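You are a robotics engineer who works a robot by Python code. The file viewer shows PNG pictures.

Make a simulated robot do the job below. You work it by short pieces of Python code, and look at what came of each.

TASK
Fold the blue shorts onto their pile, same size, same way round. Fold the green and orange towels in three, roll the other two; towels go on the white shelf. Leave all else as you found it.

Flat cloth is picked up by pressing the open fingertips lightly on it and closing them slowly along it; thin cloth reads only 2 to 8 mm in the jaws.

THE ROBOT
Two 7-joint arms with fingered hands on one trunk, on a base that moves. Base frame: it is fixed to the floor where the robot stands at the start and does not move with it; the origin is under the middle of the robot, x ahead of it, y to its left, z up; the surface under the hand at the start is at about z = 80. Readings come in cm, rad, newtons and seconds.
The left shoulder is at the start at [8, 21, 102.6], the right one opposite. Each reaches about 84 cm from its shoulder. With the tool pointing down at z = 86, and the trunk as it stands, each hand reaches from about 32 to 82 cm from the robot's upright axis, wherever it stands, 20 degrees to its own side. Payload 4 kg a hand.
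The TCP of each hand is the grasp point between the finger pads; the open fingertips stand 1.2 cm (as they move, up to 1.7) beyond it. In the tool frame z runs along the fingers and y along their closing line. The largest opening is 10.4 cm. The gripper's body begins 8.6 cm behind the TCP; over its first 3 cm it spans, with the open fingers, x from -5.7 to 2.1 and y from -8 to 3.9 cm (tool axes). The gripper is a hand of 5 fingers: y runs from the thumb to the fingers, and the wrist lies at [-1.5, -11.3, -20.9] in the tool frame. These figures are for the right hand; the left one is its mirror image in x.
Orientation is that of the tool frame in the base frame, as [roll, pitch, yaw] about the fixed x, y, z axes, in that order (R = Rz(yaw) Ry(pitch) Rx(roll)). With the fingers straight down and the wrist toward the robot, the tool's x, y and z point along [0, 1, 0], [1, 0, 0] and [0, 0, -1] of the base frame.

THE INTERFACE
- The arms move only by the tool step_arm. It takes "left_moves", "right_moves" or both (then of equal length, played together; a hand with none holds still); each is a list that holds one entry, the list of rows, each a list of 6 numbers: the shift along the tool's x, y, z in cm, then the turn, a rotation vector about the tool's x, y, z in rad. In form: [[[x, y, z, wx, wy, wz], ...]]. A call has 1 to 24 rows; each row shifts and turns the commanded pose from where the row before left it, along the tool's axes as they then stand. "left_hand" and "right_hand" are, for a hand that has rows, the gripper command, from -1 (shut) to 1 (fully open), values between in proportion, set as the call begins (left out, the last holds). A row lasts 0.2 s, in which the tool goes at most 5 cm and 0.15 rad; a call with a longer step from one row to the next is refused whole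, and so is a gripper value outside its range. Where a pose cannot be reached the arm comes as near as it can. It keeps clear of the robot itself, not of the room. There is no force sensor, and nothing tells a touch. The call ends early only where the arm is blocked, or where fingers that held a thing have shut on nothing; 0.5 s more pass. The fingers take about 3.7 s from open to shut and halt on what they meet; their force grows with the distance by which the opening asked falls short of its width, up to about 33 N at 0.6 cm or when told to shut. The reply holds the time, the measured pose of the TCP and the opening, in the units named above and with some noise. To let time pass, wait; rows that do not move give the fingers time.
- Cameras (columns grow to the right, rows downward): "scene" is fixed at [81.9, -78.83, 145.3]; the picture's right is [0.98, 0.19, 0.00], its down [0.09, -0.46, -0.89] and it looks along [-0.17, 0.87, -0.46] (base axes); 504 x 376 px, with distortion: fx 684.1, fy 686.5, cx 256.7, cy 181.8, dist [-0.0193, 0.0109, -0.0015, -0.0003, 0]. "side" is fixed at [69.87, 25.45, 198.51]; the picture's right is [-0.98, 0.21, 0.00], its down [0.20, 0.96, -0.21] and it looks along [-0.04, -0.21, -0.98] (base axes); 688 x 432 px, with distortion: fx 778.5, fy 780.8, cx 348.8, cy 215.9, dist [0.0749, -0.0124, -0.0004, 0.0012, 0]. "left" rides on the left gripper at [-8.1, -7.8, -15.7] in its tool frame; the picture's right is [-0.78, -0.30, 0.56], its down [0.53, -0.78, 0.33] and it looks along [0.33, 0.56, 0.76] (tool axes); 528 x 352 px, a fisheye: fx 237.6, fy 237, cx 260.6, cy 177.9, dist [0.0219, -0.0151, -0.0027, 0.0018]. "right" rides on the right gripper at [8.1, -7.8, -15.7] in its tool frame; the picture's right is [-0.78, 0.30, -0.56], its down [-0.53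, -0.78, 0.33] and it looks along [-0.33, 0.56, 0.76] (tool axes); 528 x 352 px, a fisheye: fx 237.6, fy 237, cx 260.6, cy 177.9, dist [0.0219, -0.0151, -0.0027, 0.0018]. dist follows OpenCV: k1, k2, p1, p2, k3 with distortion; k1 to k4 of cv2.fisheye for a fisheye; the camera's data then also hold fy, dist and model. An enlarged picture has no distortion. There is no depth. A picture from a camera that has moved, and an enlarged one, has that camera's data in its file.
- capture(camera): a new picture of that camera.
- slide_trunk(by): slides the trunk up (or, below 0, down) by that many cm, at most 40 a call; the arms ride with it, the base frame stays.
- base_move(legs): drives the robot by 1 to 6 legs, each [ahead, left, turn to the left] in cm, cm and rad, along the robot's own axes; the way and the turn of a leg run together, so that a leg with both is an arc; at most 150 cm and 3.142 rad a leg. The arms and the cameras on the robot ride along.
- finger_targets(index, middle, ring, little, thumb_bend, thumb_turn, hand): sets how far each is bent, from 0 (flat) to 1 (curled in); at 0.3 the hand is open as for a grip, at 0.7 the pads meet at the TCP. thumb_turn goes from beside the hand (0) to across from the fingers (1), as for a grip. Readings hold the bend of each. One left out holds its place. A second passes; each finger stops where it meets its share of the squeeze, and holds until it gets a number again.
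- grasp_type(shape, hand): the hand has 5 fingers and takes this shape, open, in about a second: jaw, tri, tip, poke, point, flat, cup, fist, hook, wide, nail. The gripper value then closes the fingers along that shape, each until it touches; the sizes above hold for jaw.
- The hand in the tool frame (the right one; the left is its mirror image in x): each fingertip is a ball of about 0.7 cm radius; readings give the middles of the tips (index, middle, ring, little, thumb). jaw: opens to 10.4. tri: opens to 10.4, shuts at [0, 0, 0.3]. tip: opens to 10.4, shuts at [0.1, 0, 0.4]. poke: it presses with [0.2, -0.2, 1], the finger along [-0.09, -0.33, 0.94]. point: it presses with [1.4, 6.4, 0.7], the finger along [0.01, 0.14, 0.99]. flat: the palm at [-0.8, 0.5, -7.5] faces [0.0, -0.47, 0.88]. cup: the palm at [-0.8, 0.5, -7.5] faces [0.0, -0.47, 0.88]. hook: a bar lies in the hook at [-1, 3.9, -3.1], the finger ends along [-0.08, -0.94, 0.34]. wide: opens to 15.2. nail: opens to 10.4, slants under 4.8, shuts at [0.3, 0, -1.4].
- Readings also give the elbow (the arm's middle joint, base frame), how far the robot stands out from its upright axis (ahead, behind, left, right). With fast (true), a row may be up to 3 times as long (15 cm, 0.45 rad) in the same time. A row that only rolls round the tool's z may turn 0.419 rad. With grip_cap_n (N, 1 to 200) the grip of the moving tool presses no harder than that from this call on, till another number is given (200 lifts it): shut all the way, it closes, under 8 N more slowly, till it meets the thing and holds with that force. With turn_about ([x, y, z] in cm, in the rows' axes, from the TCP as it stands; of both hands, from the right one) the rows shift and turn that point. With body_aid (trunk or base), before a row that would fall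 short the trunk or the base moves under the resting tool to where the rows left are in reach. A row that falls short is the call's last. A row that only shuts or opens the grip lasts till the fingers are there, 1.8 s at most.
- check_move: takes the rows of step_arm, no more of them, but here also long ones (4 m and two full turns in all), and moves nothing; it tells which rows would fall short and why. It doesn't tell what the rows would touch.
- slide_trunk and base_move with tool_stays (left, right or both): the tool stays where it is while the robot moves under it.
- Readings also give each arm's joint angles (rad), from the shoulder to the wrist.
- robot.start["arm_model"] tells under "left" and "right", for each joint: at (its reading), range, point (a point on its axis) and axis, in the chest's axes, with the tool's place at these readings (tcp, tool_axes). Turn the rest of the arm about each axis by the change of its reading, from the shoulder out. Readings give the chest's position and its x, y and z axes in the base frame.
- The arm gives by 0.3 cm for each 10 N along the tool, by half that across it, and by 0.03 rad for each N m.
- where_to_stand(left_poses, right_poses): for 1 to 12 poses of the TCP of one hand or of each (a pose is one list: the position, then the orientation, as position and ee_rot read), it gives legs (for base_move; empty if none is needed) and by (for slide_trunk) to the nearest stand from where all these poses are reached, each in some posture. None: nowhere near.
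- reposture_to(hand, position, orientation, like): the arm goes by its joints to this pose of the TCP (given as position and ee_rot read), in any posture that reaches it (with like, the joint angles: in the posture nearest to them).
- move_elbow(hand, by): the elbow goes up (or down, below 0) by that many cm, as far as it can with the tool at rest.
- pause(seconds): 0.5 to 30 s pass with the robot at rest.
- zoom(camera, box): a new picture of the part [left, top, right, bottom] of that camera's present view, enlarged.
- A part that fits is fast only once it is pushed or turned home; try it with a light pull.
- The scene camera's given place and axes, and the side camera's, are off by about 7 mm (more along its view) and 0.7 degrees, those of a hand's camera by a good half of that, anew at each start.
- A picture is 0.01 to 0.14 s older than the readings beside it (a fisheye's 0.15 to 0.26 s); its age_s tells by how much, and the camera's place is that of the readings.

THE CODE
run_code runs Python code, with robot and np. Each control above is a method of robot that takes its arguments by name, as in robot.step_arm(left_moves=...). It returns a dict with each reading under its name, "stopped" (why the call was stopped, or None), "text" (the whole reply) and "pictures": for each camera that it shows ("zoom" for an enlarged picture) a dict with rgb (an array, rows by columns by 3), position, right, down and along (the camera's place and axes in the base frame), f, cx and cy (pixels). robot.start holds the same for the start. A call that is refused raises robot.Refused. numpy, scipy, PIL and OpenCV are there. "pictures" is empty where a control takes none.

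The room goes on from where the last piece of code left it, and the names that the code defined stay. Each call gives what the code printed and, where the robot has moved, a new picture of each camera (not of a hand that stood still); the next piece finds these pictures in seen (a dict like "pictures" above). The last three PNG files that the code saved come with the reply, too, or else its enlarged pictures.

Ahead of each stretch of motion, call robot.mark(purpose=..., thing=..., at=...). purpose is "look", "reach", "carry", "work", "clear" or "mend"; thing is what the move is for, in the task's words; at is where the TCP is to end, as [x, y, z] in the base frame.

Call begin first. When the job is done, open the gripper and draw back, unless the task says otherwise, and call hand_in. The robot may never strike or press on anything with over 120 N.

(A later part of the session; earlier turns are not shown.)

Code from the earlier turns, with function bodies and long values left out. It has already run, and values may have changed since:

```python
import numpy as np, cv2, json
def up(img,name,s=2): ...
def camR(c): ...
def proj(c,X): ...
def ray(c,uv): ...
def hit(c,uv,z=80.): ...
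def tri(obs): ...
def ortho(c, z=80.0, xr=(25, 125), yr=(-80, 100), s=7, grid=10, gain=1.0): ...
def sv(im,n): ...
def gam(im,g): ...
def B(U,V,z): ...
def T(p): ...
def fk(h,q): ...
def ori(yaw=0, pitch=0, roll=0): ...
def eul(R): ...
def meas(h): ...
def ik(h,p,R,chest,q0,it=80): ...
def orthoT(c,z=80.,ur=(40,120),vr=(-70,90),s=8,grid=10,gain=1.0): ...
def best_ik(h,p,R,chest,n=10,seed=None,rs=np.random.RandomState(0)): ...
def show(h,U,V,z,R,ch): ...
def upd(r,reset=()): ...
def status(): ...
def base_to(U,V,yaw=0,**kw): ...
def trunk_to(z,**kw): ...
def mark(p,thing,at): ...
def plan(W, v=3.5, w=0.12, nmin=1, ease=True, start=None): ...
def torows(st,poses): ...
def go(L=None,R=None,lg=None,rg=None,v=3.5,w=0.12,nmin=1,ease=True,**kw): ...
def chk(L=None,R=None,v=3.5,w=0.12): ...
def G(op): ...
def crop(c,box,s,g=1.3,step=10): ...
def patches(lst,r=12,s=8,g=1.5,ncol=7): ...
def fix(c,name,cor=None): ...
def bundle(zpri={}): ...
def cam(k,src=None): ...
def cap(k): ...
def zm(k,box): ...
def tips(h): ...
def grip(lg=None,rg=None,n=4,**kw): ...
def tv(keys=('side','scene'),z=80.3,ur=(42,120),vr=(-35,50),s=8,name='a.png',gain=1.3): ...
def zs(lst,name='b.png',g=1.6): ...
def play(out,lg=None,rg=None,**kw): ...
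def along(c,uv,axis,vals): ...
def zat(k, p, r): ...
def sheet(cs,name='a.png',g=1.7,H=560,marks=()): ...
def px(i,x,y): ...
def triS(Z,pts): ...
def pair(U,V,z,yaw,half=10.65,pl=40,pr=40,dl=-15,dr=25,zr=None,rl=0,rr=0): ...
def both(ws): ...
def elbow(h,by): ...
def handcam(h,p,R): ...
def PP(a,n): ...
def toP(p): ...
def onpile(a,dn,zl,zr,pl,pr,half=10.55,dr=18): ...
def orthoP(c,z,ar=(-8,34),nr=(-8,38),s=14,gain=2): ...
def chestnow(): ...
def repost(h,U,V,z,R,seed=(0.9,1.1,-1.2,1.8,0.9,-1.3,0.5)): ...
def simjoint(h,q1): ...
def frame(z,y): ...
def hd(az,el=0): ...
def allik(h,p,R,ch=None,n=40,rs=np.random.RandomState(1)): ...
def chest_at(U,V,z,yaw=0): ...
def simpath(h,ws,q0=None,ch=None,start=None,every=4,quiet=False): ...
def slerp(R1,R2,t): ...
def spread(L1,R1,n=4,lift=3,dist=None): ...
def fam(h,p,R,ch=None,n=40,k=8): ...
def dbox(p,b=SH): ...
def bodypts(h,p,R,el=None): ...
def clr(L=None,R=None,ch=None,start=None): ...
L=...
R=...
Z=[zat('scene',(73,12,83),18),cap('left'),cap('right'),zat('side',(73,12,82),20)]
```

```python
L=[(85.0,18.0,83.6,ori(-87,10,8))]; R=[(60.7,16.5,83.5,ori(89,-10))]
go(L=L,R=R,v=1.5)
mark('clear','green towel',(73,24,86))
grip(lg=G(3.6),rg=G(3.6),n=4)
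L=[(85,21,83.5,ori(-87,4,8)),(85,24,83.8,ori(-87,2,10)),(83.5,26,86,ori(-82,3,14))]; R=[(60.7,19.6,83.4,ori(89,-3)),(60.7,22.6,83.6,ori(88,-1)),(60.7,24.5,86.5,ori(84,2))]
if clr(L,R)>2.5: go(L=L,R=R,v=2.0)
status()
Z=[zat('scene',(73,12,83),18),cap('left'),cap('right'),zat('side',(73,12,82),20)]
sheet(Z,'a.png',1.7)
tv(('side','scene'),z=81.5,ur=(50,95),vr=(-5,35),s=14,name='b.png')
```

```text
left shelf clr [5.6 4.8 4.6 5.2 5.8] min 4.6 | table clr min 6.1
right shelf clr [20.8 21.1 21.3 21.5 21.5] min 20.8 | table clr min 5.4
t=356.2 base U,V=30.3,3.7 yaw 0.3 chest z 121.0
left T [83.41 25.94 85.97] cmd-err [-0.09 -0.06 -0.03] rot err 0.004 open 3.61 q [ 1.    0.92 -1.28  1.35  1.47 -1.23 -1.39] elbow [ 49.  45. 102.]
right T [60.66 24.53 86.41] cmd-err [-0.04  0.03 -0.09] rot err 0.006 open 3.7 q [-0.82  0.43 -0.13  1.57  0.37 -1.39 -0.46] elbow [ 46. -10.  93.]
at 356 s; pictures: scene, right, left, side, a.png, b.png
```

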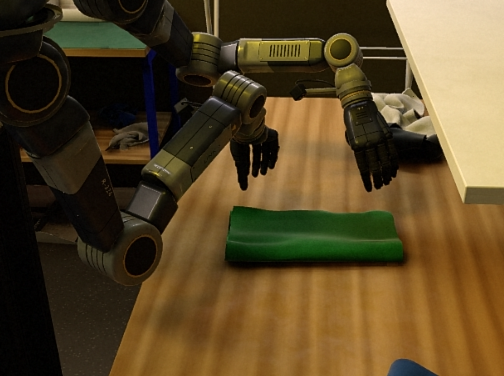

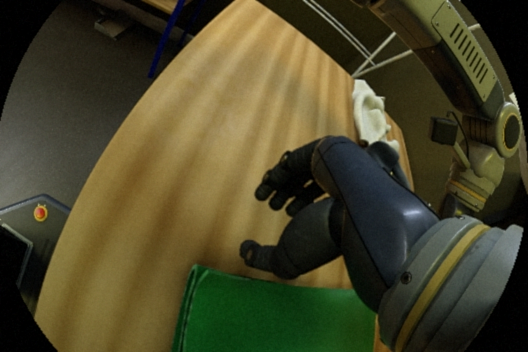

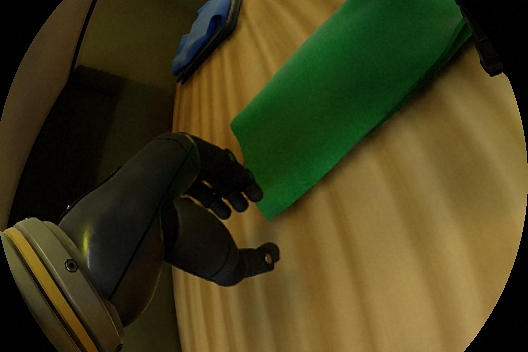

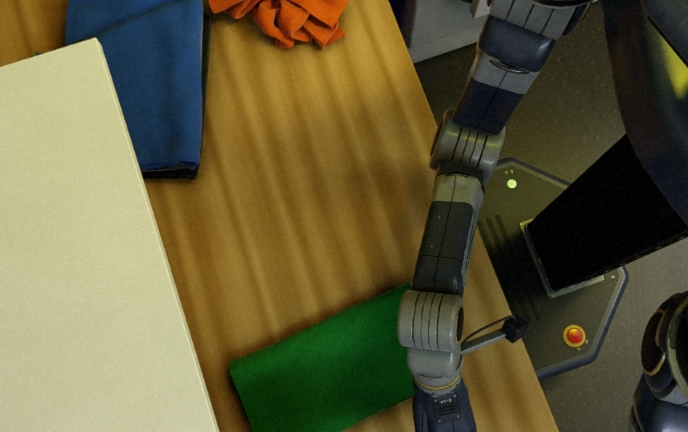

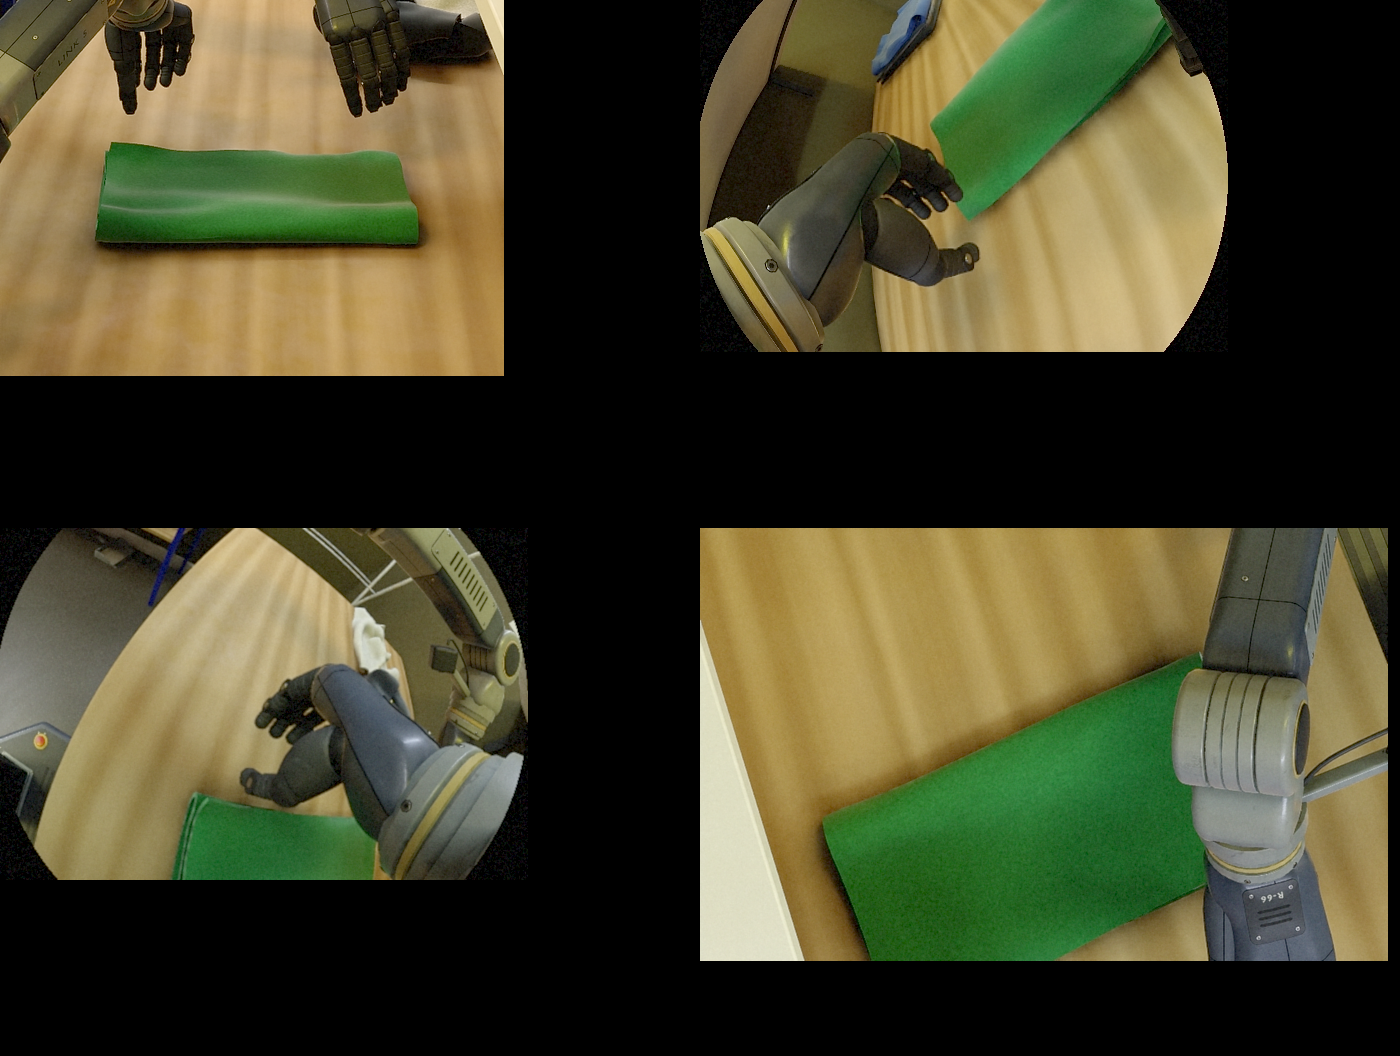

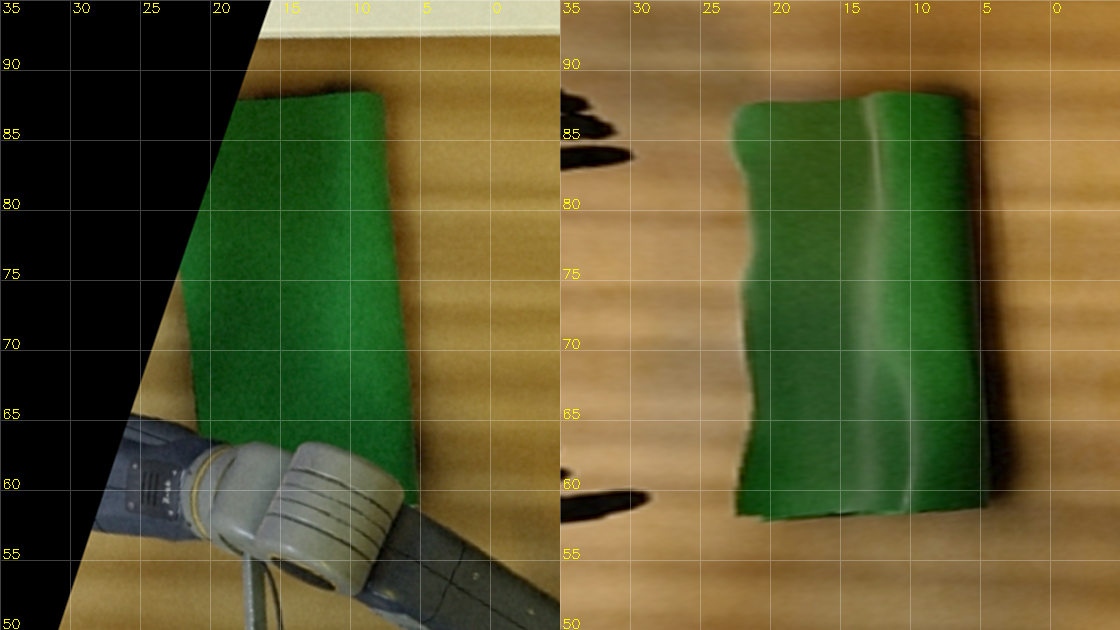

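```python
for cz in (121,112):
  for bu in (5,0):
    ch=chest_at(bu,4,cz)
    for p in (60,75):
        s=allik('left',(44.3,14.5,81),ori(-20,p),ch,n=10)
        print(cz,bu,p,[('m%.2f'%a[0],a[1].round(1),a[2].round(0)) for a in s[:2]])
ch=chest_at(32,-8,142)
for P_,p in (((108,2.5,128),70),((103.5,2.5,118.3),50)):
    s=allik('left',P_,ori(-20,p),ch,n=10); print(P_,[('m%.2f'%a[0],a[1].round(1),a[2].round(0)) for a in s[:2]])
simpath('left',[(74,15,86,ori(-86,0)),(73.3,14,82.8,ori(-86,0)),(73.3,10,82.8,ori(-43,0)),(73.3,6,82.8,ori(0,0))])
```

```text
121 5 60 [('m0.62', array([-0.1, -0.5,  0. ,  1.5, -0.3,  0.7,  0.3]), array([-4., 27., 96.])), ('m0.58', array([-0.8, -0.6,  0.2,  1.5,  0.5,  0.7, -0.2]), array([ 1., 38., 97.]))]
121 5 75 [('m0.76', array([-0.1, -0.4,  0. ,  1.2, -0.2,  1.1,  0.2]), array([-0., 26., 94.])), ('m0.75', array([ 0. , -0.4, -0.1,  1.2, -0.3,  1.2,  0.3]), array([-0., 25., 94.]))]
121 0 60 [('m0.77', array([-0. , -0.4, -0. ,  1.5, -0.5,  0.7,  0.4]), array([-5., 25., 94.])), ('m0.77', array([-0.2, -0.4,  0.1,  1.5, -0.3,  0.6,  0.3]), array([-5., 28., 94.]))]
121 0 75 [('m0.89', array([ 0.1, -0.3, -0.1,  1.2, -0.4,  1.1,  0.3]), array([-2., 24., 93.])), ('m0.85', array([-0.8, -0.3,  0.4,  1.2,  0.1,  1.1,  0. ]), array([-0., 32., 93.]))]
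112 5 60 [('m0.51', array([-0.1, -0.6,  0. ,  1.9, -0.5,  0.5,  0.5]), array([-6., 28., 89.])), ('m0.51', array([ 0. , -0.6, -0. ,  1.9, -0.7,  0.6,  0.6]), array([-7., 24., 89.]))]
112 5 75 [('m0.59', array([-0.4, -0.6,  0.1,  1.6, -0. ,  0.9,  0.1]), array([-3., 31., 88.])), ('m0.59', array([ 0.2, -0.6, -0.1,  1.6, -0.6,  1. ,  0.5]), array([-4., 22., 88.]))]
112 0 60 [('m0.69', array([-0.1, -0.5,  0. ,  1.8, -0.7,  0.4,  0.7]), array([-7., 26., 86.])), ('m0.68', array([-0.3, -0.5,  0.2,  1.8, -0.4,  0.4,  0.4]), array([-7., 30., 86.]))]
112 0 75 [('m0.76', array([ 0.1, -0.4, -0.1,  1.6, -0.4,  0.8,  0.4]), array([-5., 24., 85.])), ('m0.75', array([ 0.2, -0.4, -0.1,  1.6, -0.5,  0.9,  0.5]), array([-5., 23., 85.]))]
(108, 2.5, 128) [('m1.03', array([ 0.1,  0.7, -0.2,  1.1, -0.9,  0.3,  1.1]), array([ 57.,  15., 118.])), ('m1.03', array([ 0.4,  0.8, -0.9,  1.1,  0.6,  0.2, -0. ]), array([ 59.,  23., 121.]))]
(103.5, 2.5, 118.3) [('m1.22', array([-0.1,  0.5,  0.1,  1.3,  0.9, -0.4, -0.9]), array([ 53.,  12., 115.])), ('m1.22', array([-0.2,  0.5,  0.2,  1.3,  0.9, -0.5, -1. ]), array([ 53.,  10., 115.]))]
  [82. 24. 86.] [ 1.    0.91 -1.3   1.39  1.46 -1.24 -1.33] e0.0 elbow [ 49.  45. 102.]
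  [74. 15. 86.] [ 0.9   0.88 -1.41  1.59  1.39 -1.32 -0.96] e0.0 elbow [ 51.  44. 102.]
  [73. 12. 83.] [ 0.97  0.72 -1.53  1.71  1.06 -1.15 -0.58] e0.0 elbow [47. 42. 98.]
  [73. 10. 83.] [ 0.98  0.53 -1.57  1.84  0.54 -1.16  0.01] e0.0 elbow [45. 38. 95.]
  [73.  7. 83.] [ 0.74  0.36 -1.46  1.86  0.03 -1.33  0.56] e0.0 elbow [44. 33. 93.]
  [73.  6. 83.] [ 0.46  0.37 -1.33  1.81 -0.14 -1.49  0.91] e0.0 elbow [47. 31. 93.]
at 356 s; pictures: none, as the robot has not moved
```

```python
L=[(80,22,86.5,ori(-84,1,8)),(74.5,15.5,85.5,ori(-86,0,0)),(73.0,14.4,83.8,ori(-86,0,-1)),(73.0,14.4,82.9,ori(-86,0,-1))]
R=[(61,12,90,ori(68,10)),(62,-6,92,ori(42,22)),(63,-14,92,ori(30,30)),(63.5,-16,92,ori(27,32))]
clr(L,R); chk(L=L,R=R)
mark('reach','green towel',(73,14.4,82.8))
go(L=L,R=R,lg=G(6.5),rg=G(7),v=3.5); status(); print(tips('left'))
Z=[zat('scene',(73,12,83),18),zat('left',(73,14,82),12)]
sheet(Z,'a.png',1.7)
```

```text
left shelf clr [ 5.8  5.7  5.8  5.9  6.1  6.4  6.9  7.4  7.9  8.2  8.9  9.7 10.2 10.6] min 5.7 | table clr min 5.3
right shelf clr [21.9 22.7 23.6 24.6 25.  24.8 24.7 24.6 24.6 24.7 25.  25.1 25.1 24.9] min 21.9 | table clr min 5.8
14 rows; every row is in reach
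t=360.1 base U,V=30.3,3.7 yaw 0.3 chest z 121.1
left T [72.92 14.42 82.89] cmd-err [-0.08  0.02 -0.01] rot err 0.007 open 6.5 q [ 0.93  0.8  -1.46  1.57  1.35 -1.28 -1.  ] elbow [ 49.  43. 100.]
right T [ 63.51 -16.    92.03] cmd-err [ 0.01 -0.    0.03] rot err 0.002 open 6.78 q [-0.26 -0.82  0.61  2.3   1.42 -0.73 -1.12] elbow [ 16. -22. 102.]
[[72.66 10.52 82.49]
 [74.33 10.48 82.53]
 [76.   10.69 82.85]
 [77.39 10.54 84.09]
 [72.66 18.62 82.57]]
at 360 s; pictures: scene, right, left, side, a.png
```

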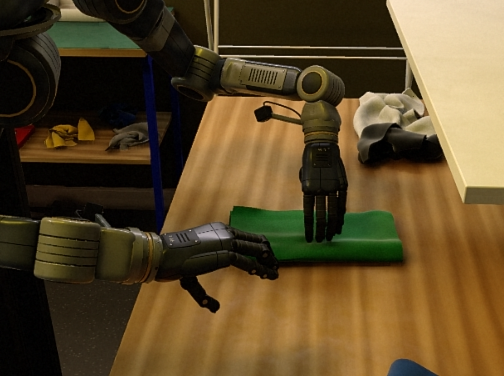

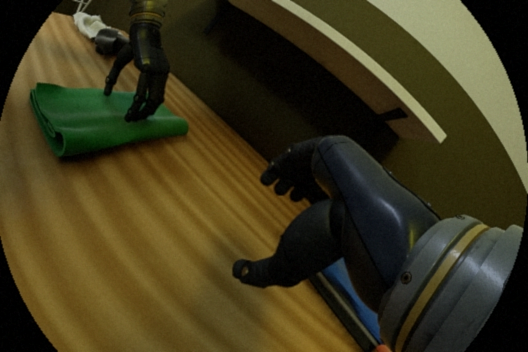

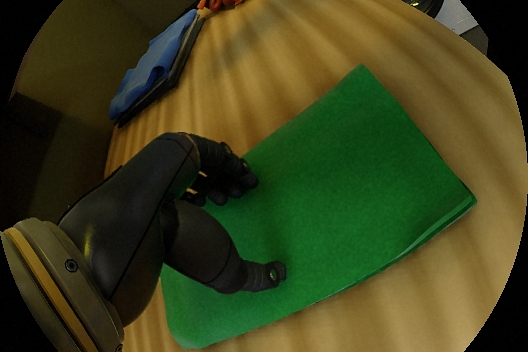

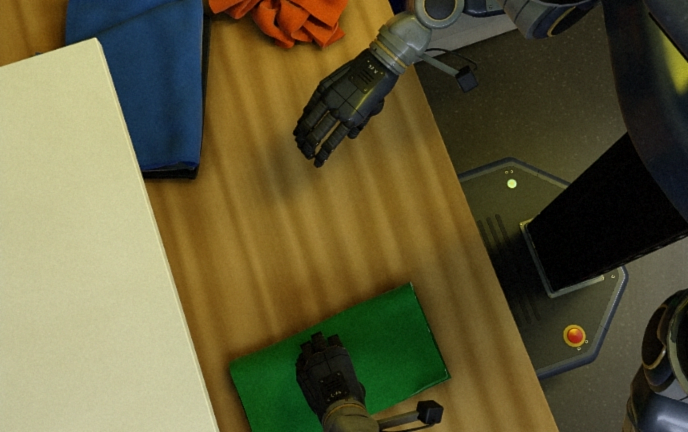

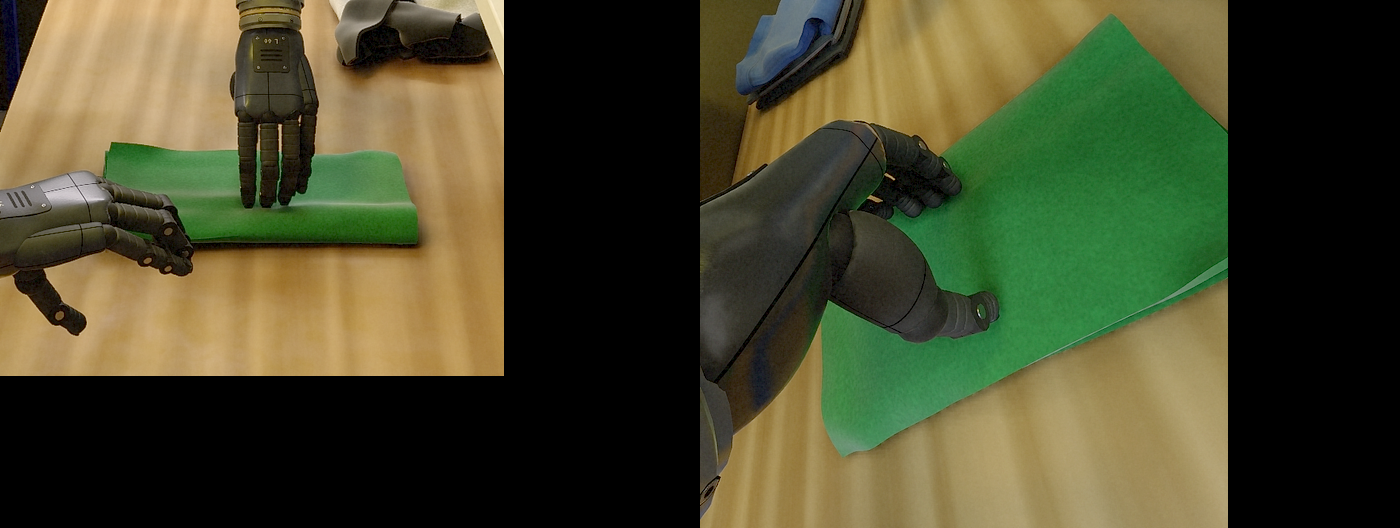

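```python
mark('carry','green towel',(49,4,82.3))
go(L=[(73.0,14.4,82.25,ori(-86,0,-1))],v=1.0); status()
e=T(meas('left')[0])[2]-82.25
zc=82.25 if e>0.1 else 81.95
go(L=[(73.0,14.4,zc,ori(-86,0,-1)),(73.0,11.8,zc,ori(-62,0,-1))],v=2,w=0.1); status(); print(tips('left'))
Z=[zat('scene',(73,12,83),20),cap('left'),zat('right',(73,12,82),18),zat('side',(73,12,82),22)]
sheet(Z,'a.png',1.7)
```

```text
t=361.2 base U,V=30.3,3.7 yaw 0.3 chest z 121.0
left T [72.93 14.4  82.38] cmd-err [-0.07 -0.    0.13] rot err 0.007 open 6.47 q [ 0.93  0.81 -1.48  1.56  1.35 -1.26 -1.  ] elbow [ 49.  43. 100.]
right T [ 63.48 -15.99  92.04] cmd-err [-0.02  0.01  0.04] rot err 0.002 open 6.78 q [-0.26 -0.82  0.61  2.3   1.42 -0.73 -1.12] elbow [ 16. -22. 102.]
t=362.9 base U,V=30.3,3.7 yaw 0.3 chest z 121.1
left T [72.95 11.81 82.34] cmd-err [-0.05  0.01  0.09] rot err 0.008 open 6.5 q [ 1.01  0.67 -1.56  1.73  0.99 -1.12 -0.49] elbow [46. 42. 98.]
right T [ 63.48 -16.    92.06] cmd-err [-0.02  0.    0.06] rot err 0.002 open 6.78 q [-0.26 -0.82  0.61  2.3   1.42 -0.73 -1.12] elbow [ 16. -22. 102.]
[[74.32  7.99 81.95]
 [75.88  8.88 81.96]
 [77.27  9.64 82.29]
 [78.61 10.07 83.52]
 [71.03 15.37 81.94]]
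at 363 s; pictures: scene, left, side, a.png
```

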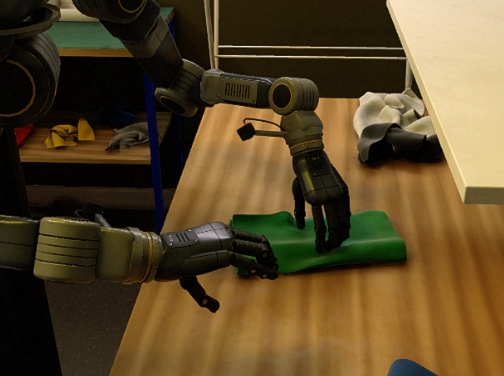

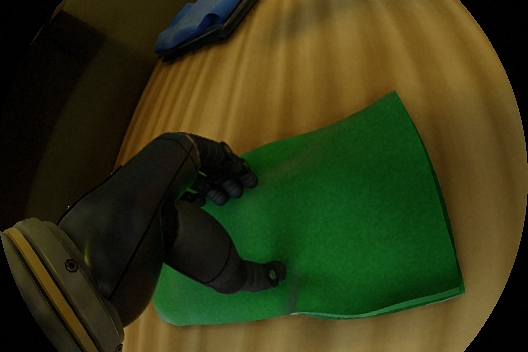

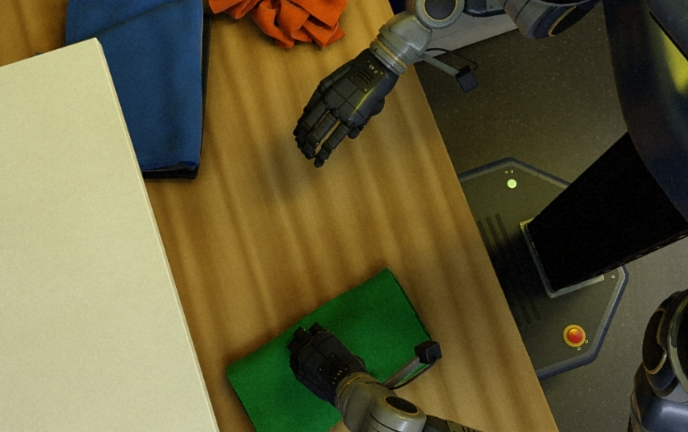

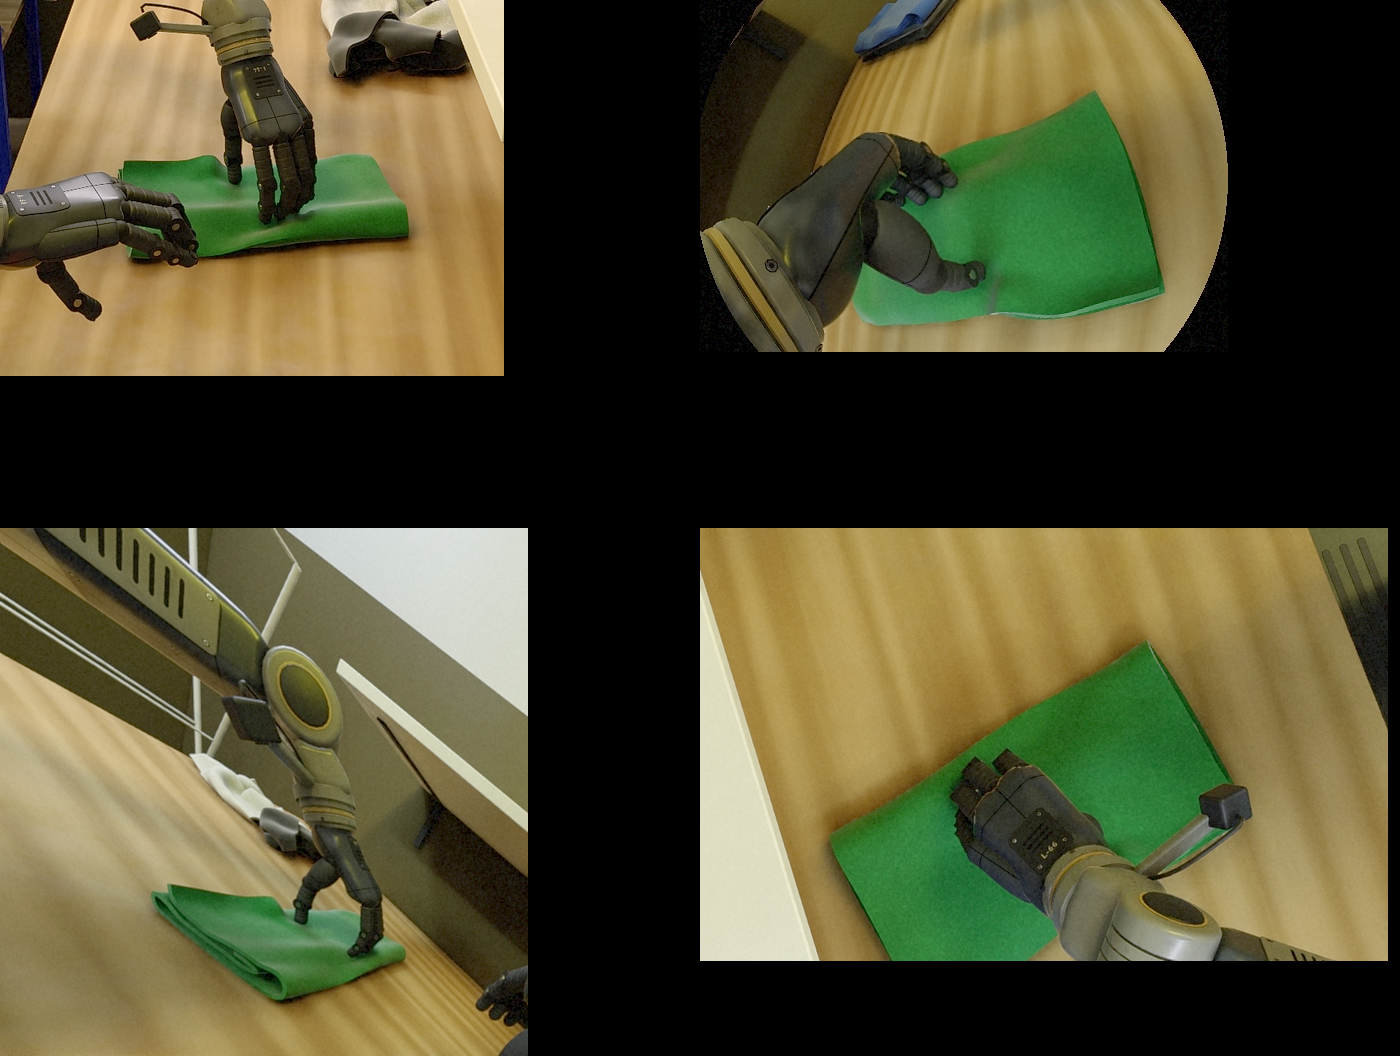

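```python
tv(('side','left'),z=81.5,ur=(52,92),vr=(-3,30),s=20,name='b.png')
Z=[zat('scene',(73,12,82),17),zat('right',(64,12,81),11),zm('left',[270,200,480,340]),zat('right',(78,8,82),13)]
sheet(Z,'a.png',1.9)
```

```text
at 363 s; pictures: b.png, a.png
```

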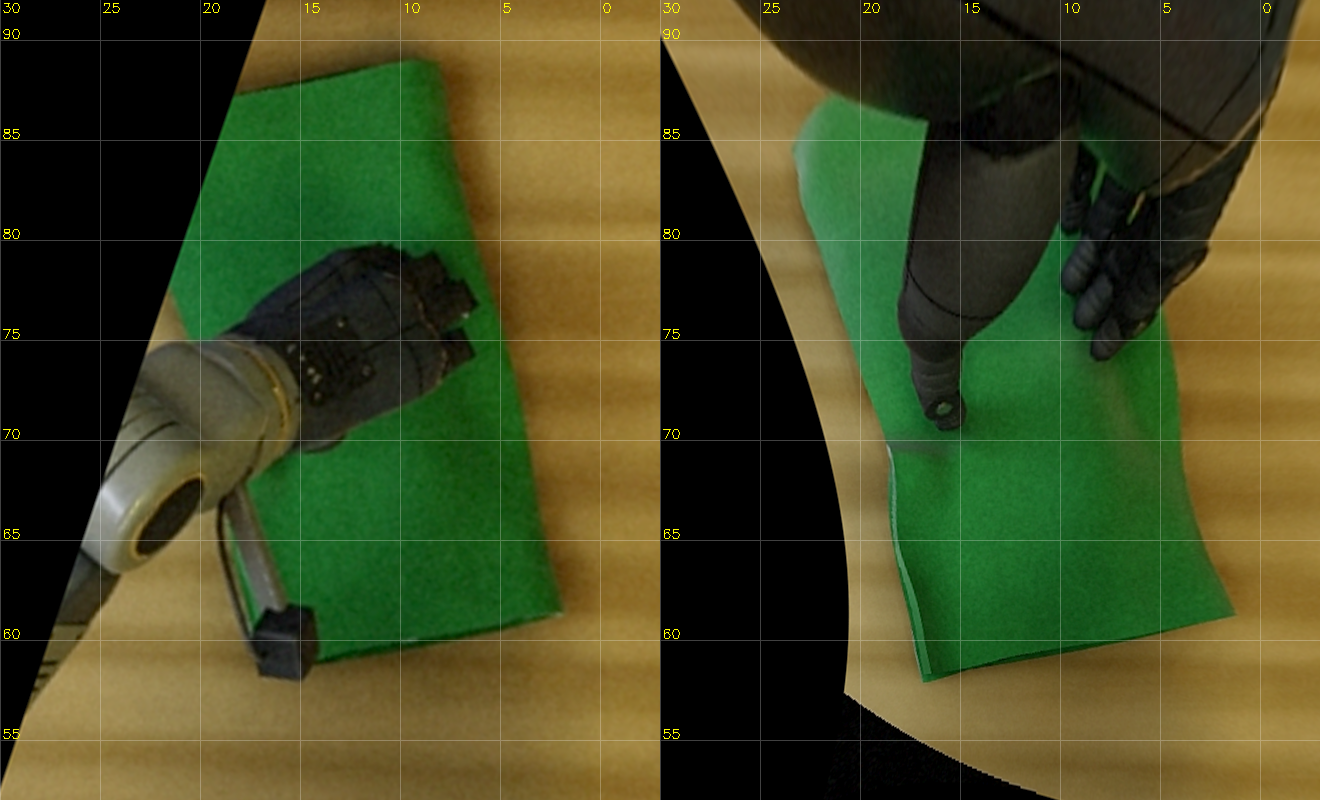

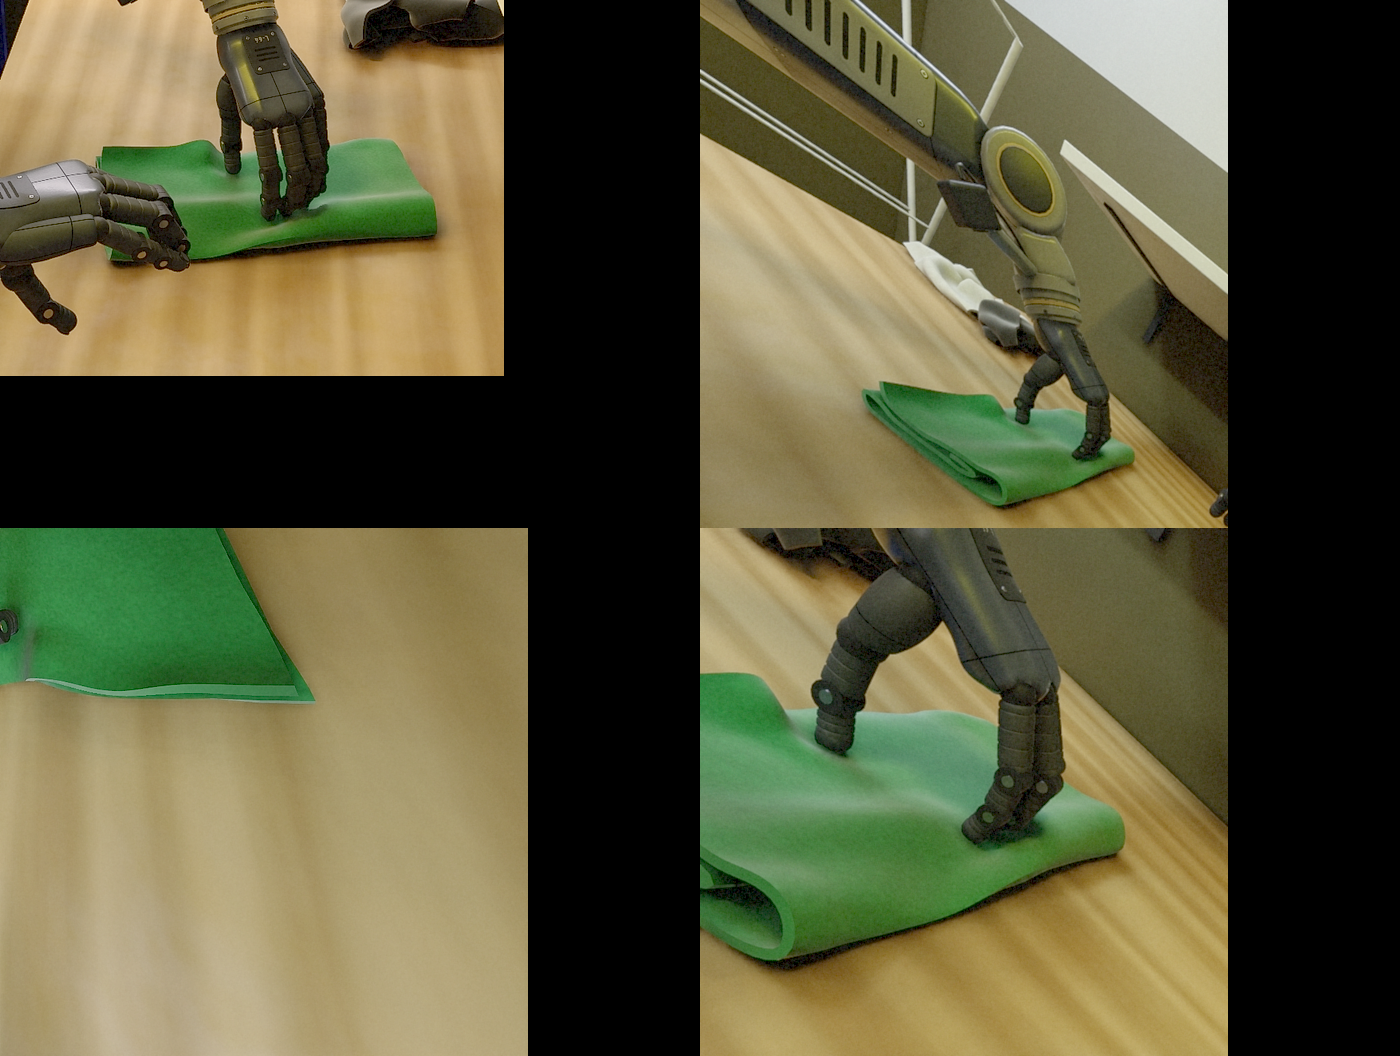

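```python
go(L=[(72.5,9.5,zc,ori(-25,0,-1))],v=2,w=0.1); status()
tv(('side','left'),z=81.5,ur=(52,92),vr=(-8,28),s=18,name='b.png')
```

```text
t=364.8 base U,V=30.3,3.7 yaw 0.3 chest z 121.1
left T [72.43  9.49 82.33] cmd-err [-0.07 -0.01  0.08] rot err 0.006 open 6.47 q [ 1.06  0.34 -1.64  1.9   0.21 -1.23  0.26] elbow [41. 34. 93.]
right T [ 63.47 -16.05  92.03] cmd-err [-0.03 -0.05  0.03] rot err 0.002 open 6.78 q [-0.26 -0.82  0.61  2.3   1.42 -0.73 -1.12] elbow [ 16. -22. 102.]
at 365 s; pictures: scene, left, side, b.png
```

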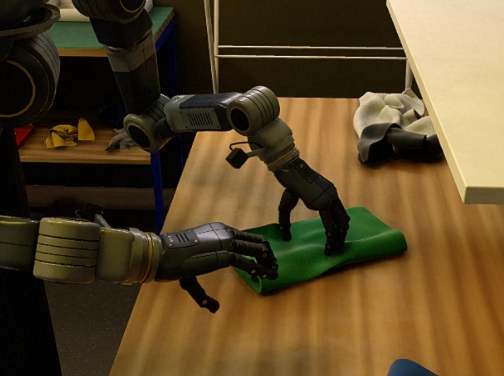

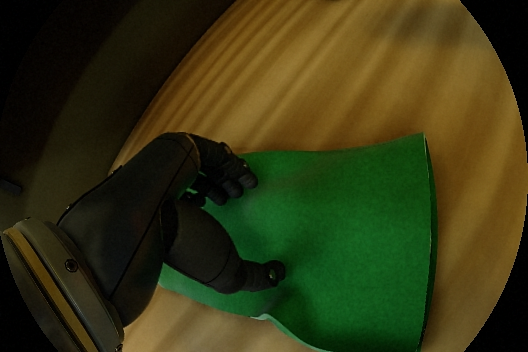

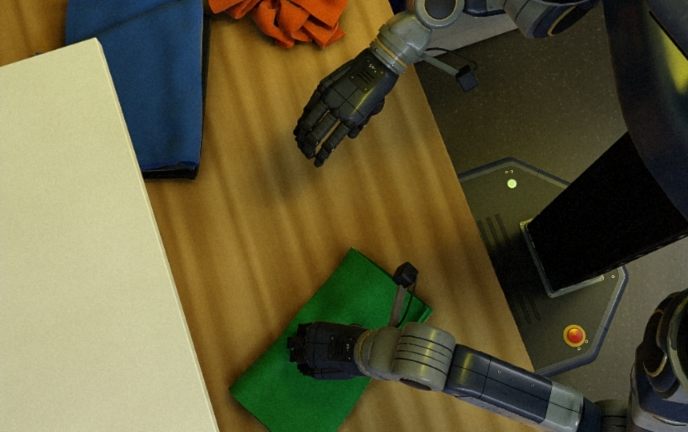

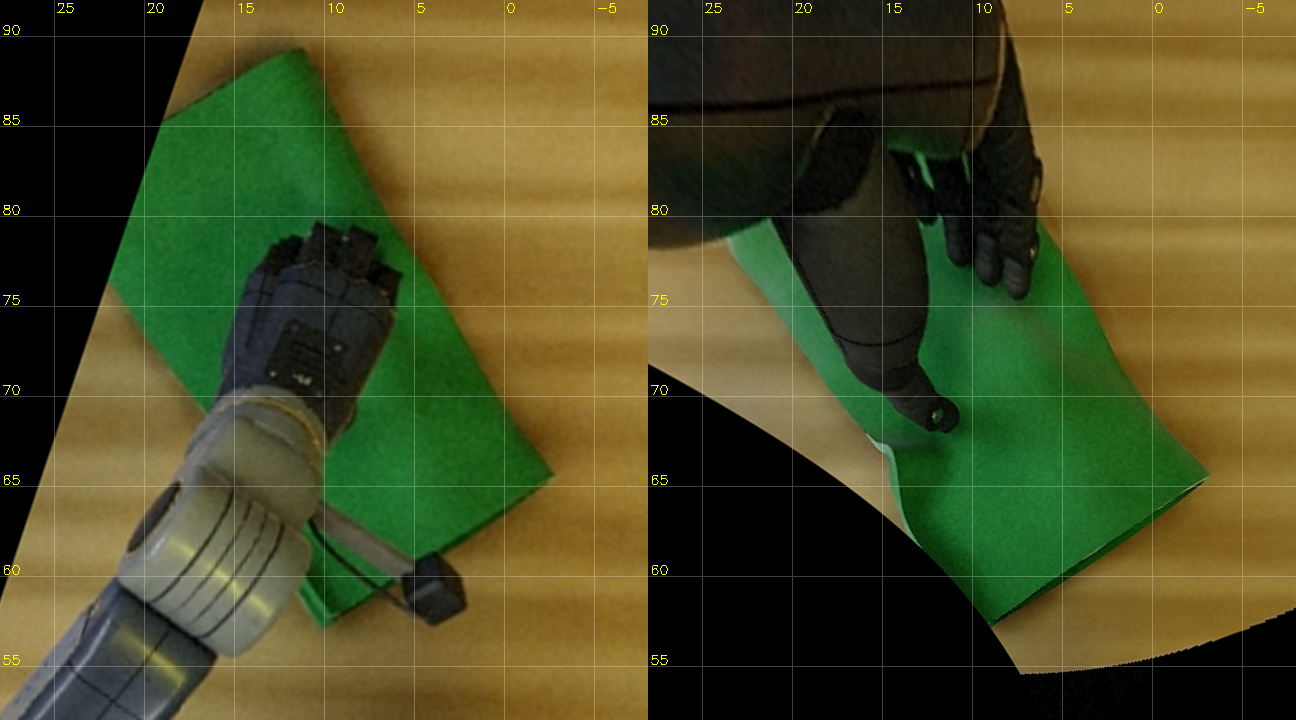

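```python
L=[(72.8,9.8,84.8,ori(-27,0,0)),(78,13.5,85.5,ori(-48,0,2)),(82,16.2,84.2,ori(-66,0,2)),(82.1,16.3,82.15,ori(-66,0,2))]
R=[(63.8,-12,91,ori(20,24)),(64.3,-2,87,ori(0,8)),(64.6,4.8,84.2,ori(-12,0)),(64.6,4.9,82.15,ori(-12,0))]
clr(L,R); chk(L=L,R=R)
mark('mend','green towel',(73,10.6,82.2))
go(L=L,R=R,lg=G(2.5),rg=G(2.5),v=3.0); status(); print(tips('left'),tips('right'))
tv(('side','scene'),z=81.5,ur=(52,92),vr=(-8,28),s=18,name='b.png')
```

```text
left shelf clr [20.3 19.6 18.6 16.7 14.4 12.2  9.6  7.4  6.8  7.9] min 6.8 | table clr min 4.6
right shelf clr [25.  25.1 25.4 25.7 26.2 26.7 26.9 27.2 27.8 28.8] min 25.0 | table clr min 4.6
10 rows; every row is in reach
t=367.4 base U,V=30.3,3.7 yaw 0.3 chest z 121.0
left T [81.98 16.4  82.19] cmd-err [-0.12  0.1   0.04] rot err 0.006 open 2.46 q [ 0.8   0.81 -1.3   1.39  1.19 -1.13 -0.79] elbow [ 52.  41. 100.]
right T [64.64  4.91 82.33] cmd-err [0.04 0.01 0.18] rot err 0.009 open 2.27 q [ 0.86 -0.44 -1.56  1.86 -0.91 -1.36  0.78] elbow [29. -9. 94.]
[[82.23 14.38 81.72]
 [83.81 15.05 81.9 ]
 [85.35 15.76 82.29]
 [86.74 16.23 83.53]
 [81.14 18.21 81.8 ]] [[66.67  5.09 81.98]
 [66.23  3.42 81.95]
 [66.03  1.75 82.24]
 [65.86  0.3  83.59]
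 [62.67  5.41 81.99]]
at 367 s; pictures: scene, right, left, side, b.png
```

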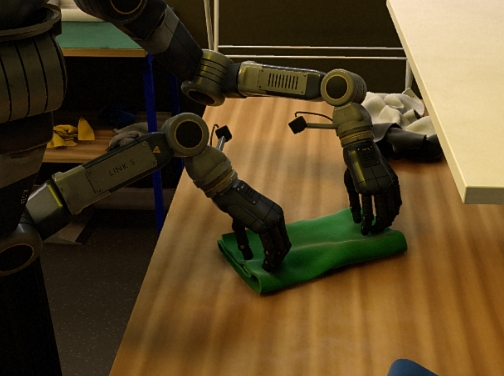

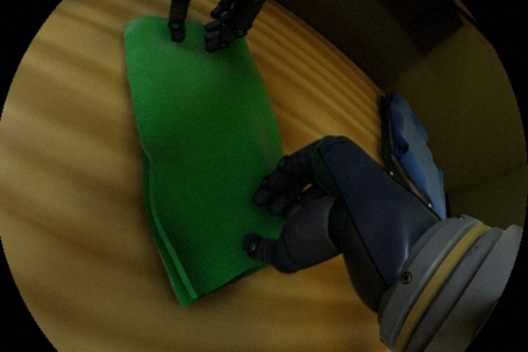

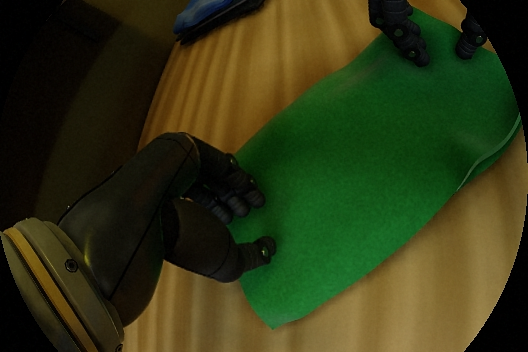

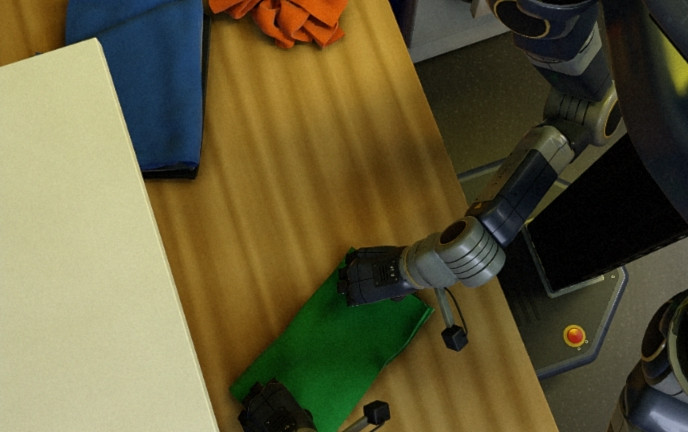

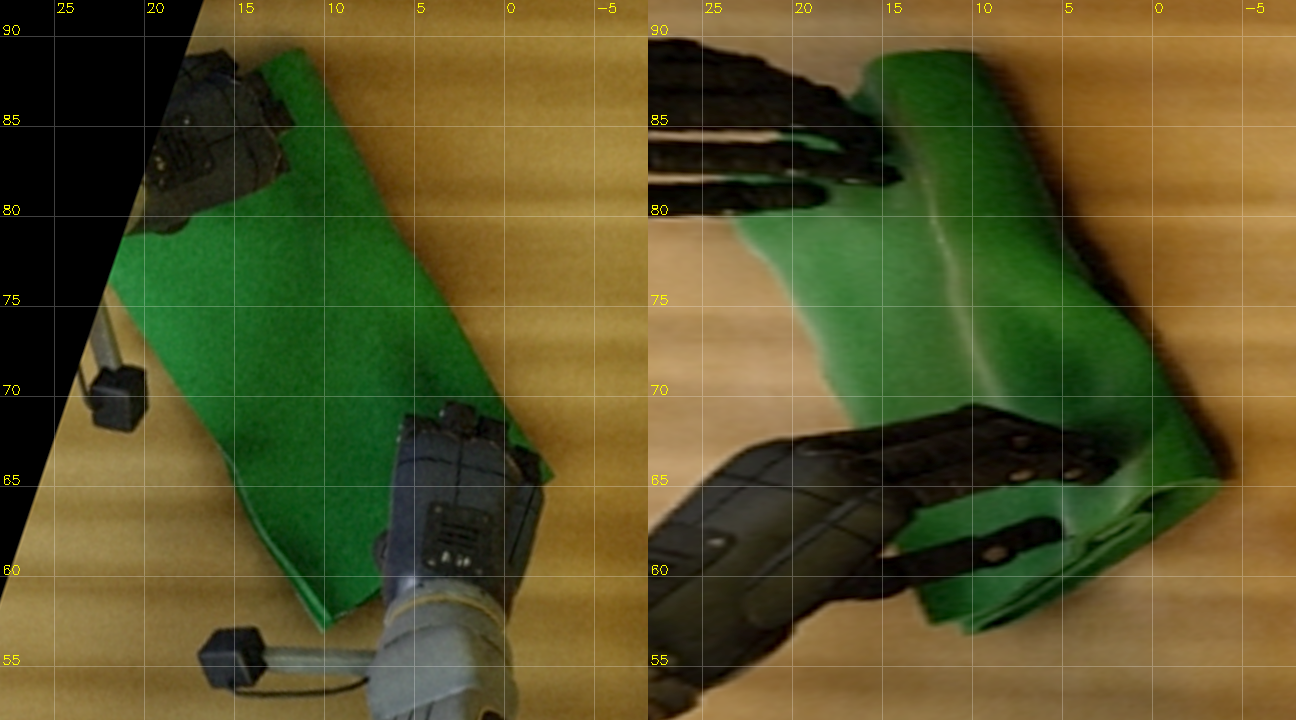

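```python
def prot(t):
    c=np.array([73.35,10.6])*(1-t)+np.array([72.5,4.0])*t; a=np.radians(33+57*t); h=10.45+0.6*min(1,2*t)
    d=np.array([np.cos(a),np.sin(a)])*h
    return (*(c+d),81.95,ori(-66+54*t,0,2-2*t)),(*(c-d),82.15,ori(-12+52*t,0))
L,R=both([prot(t) for t in (0,.25,.5)])
mark('carry','green towel',(49,4,82.2))
go(L=L,R=R,v=1.8,w=0.1); status()
tv(('side','scene'),z=81.5,ur=(52,92),vr=(-12,26),s=18,name='b.png')
```

```text
t=369.3 base U,V=30.3,3.7 yaw 0.3 chest z 121.0
left T [78.19 17.05 82.07] cmd-err [-0.01  0.04  0.12] rot err 0.009 open 2.49 q [ 1.04  0.57 -1.43  1.71  0.7  -1.12 -0.22] elbow [45. 39. 96.]
right T [67.59 -2.25 82.29] cmd-err [-0.06  0.16  0.14] rot err 0.003 open 2.63 q [ 0.57 -0.27 -0.93  2.05 -0.25 -1.23  0.04] elbow [ 30. -14.  92.]
at 369 s; pictures: scene, right, left, side, b.png
```

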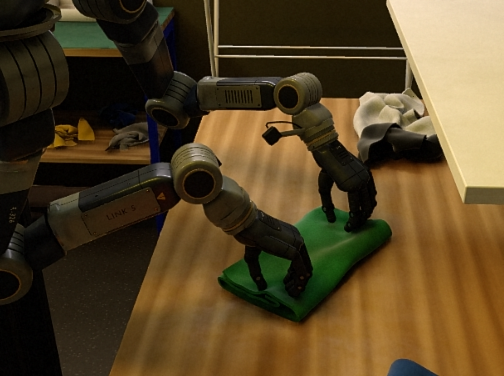

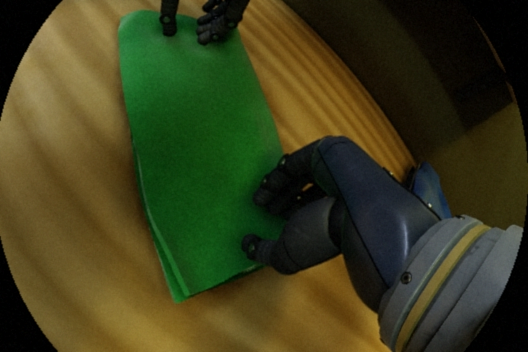

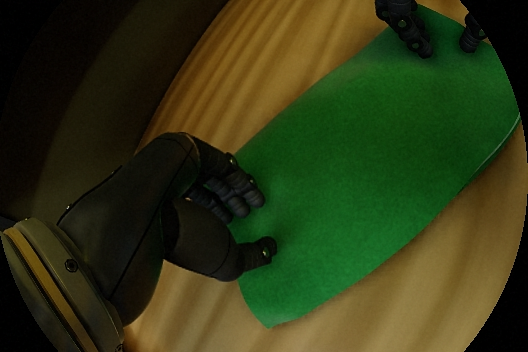

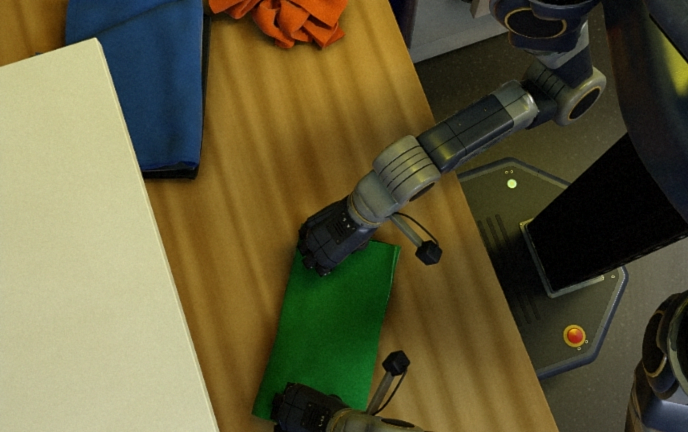

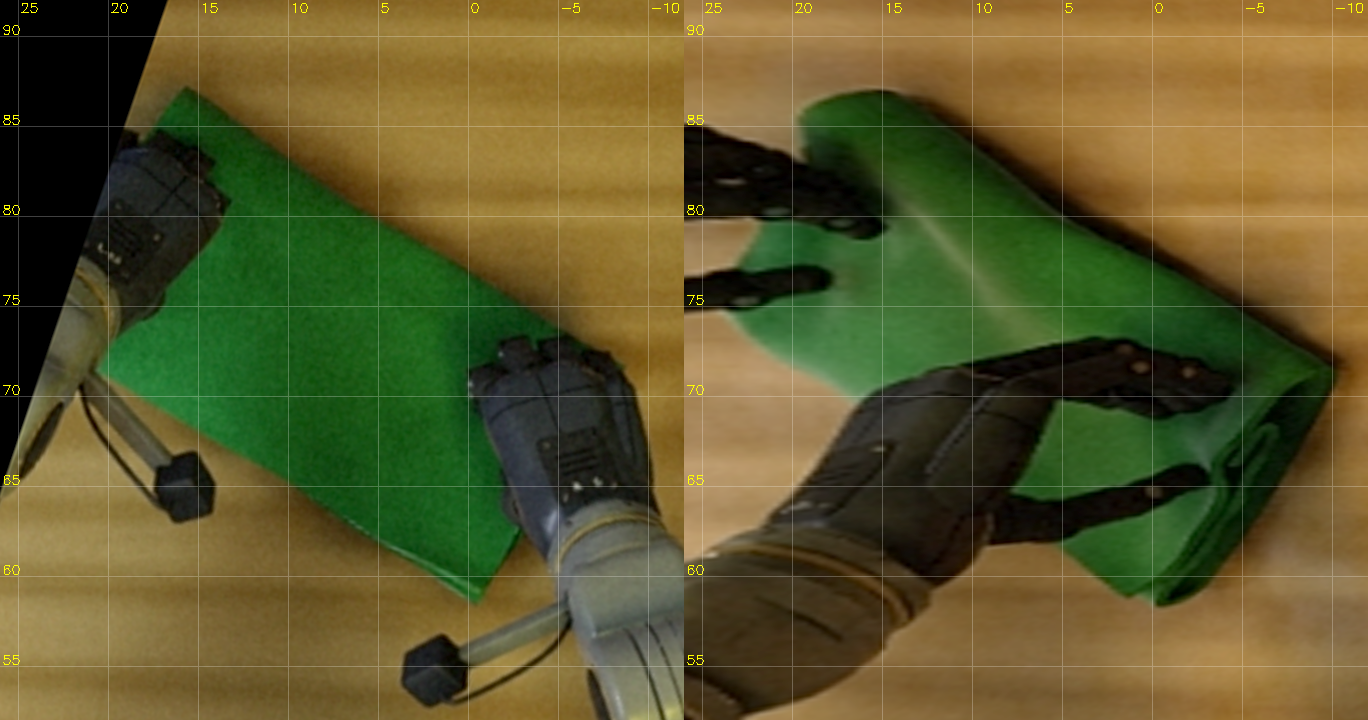

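```python
L,R=both([prot(t) for t in (.78,1.055)])
go(L=L,R=R,v=1.8,w=0.1); status()
tv(('side','right'),z=81.3,ur=(55,90),vr=(-16,22),s=18,name='b.png')
```

```text
t=371.3 base U,V=30.3,3.7 yaw 0.3 chest z 121.0
left T [71.79 14.72 82.08] cmd-err [-0.06  0.05  0.13] rot err 0.009 open 2.74 q [ 1.49  0.26 -1.96  1.98  0.   -1.26  0.41] elbow [37. 33. 92.]
right T [72.96 -7.35 82.31] cmd-err [-0.1   0.05  0.16] rot err 0.007 open 2.63 q [ 0.65  0.08 -0.72  1.87  0.43 -1.4  -0.61] elbow [ 38. -19.  91.]
at 371 s; pictures: scene, right, left, side, b.png
```

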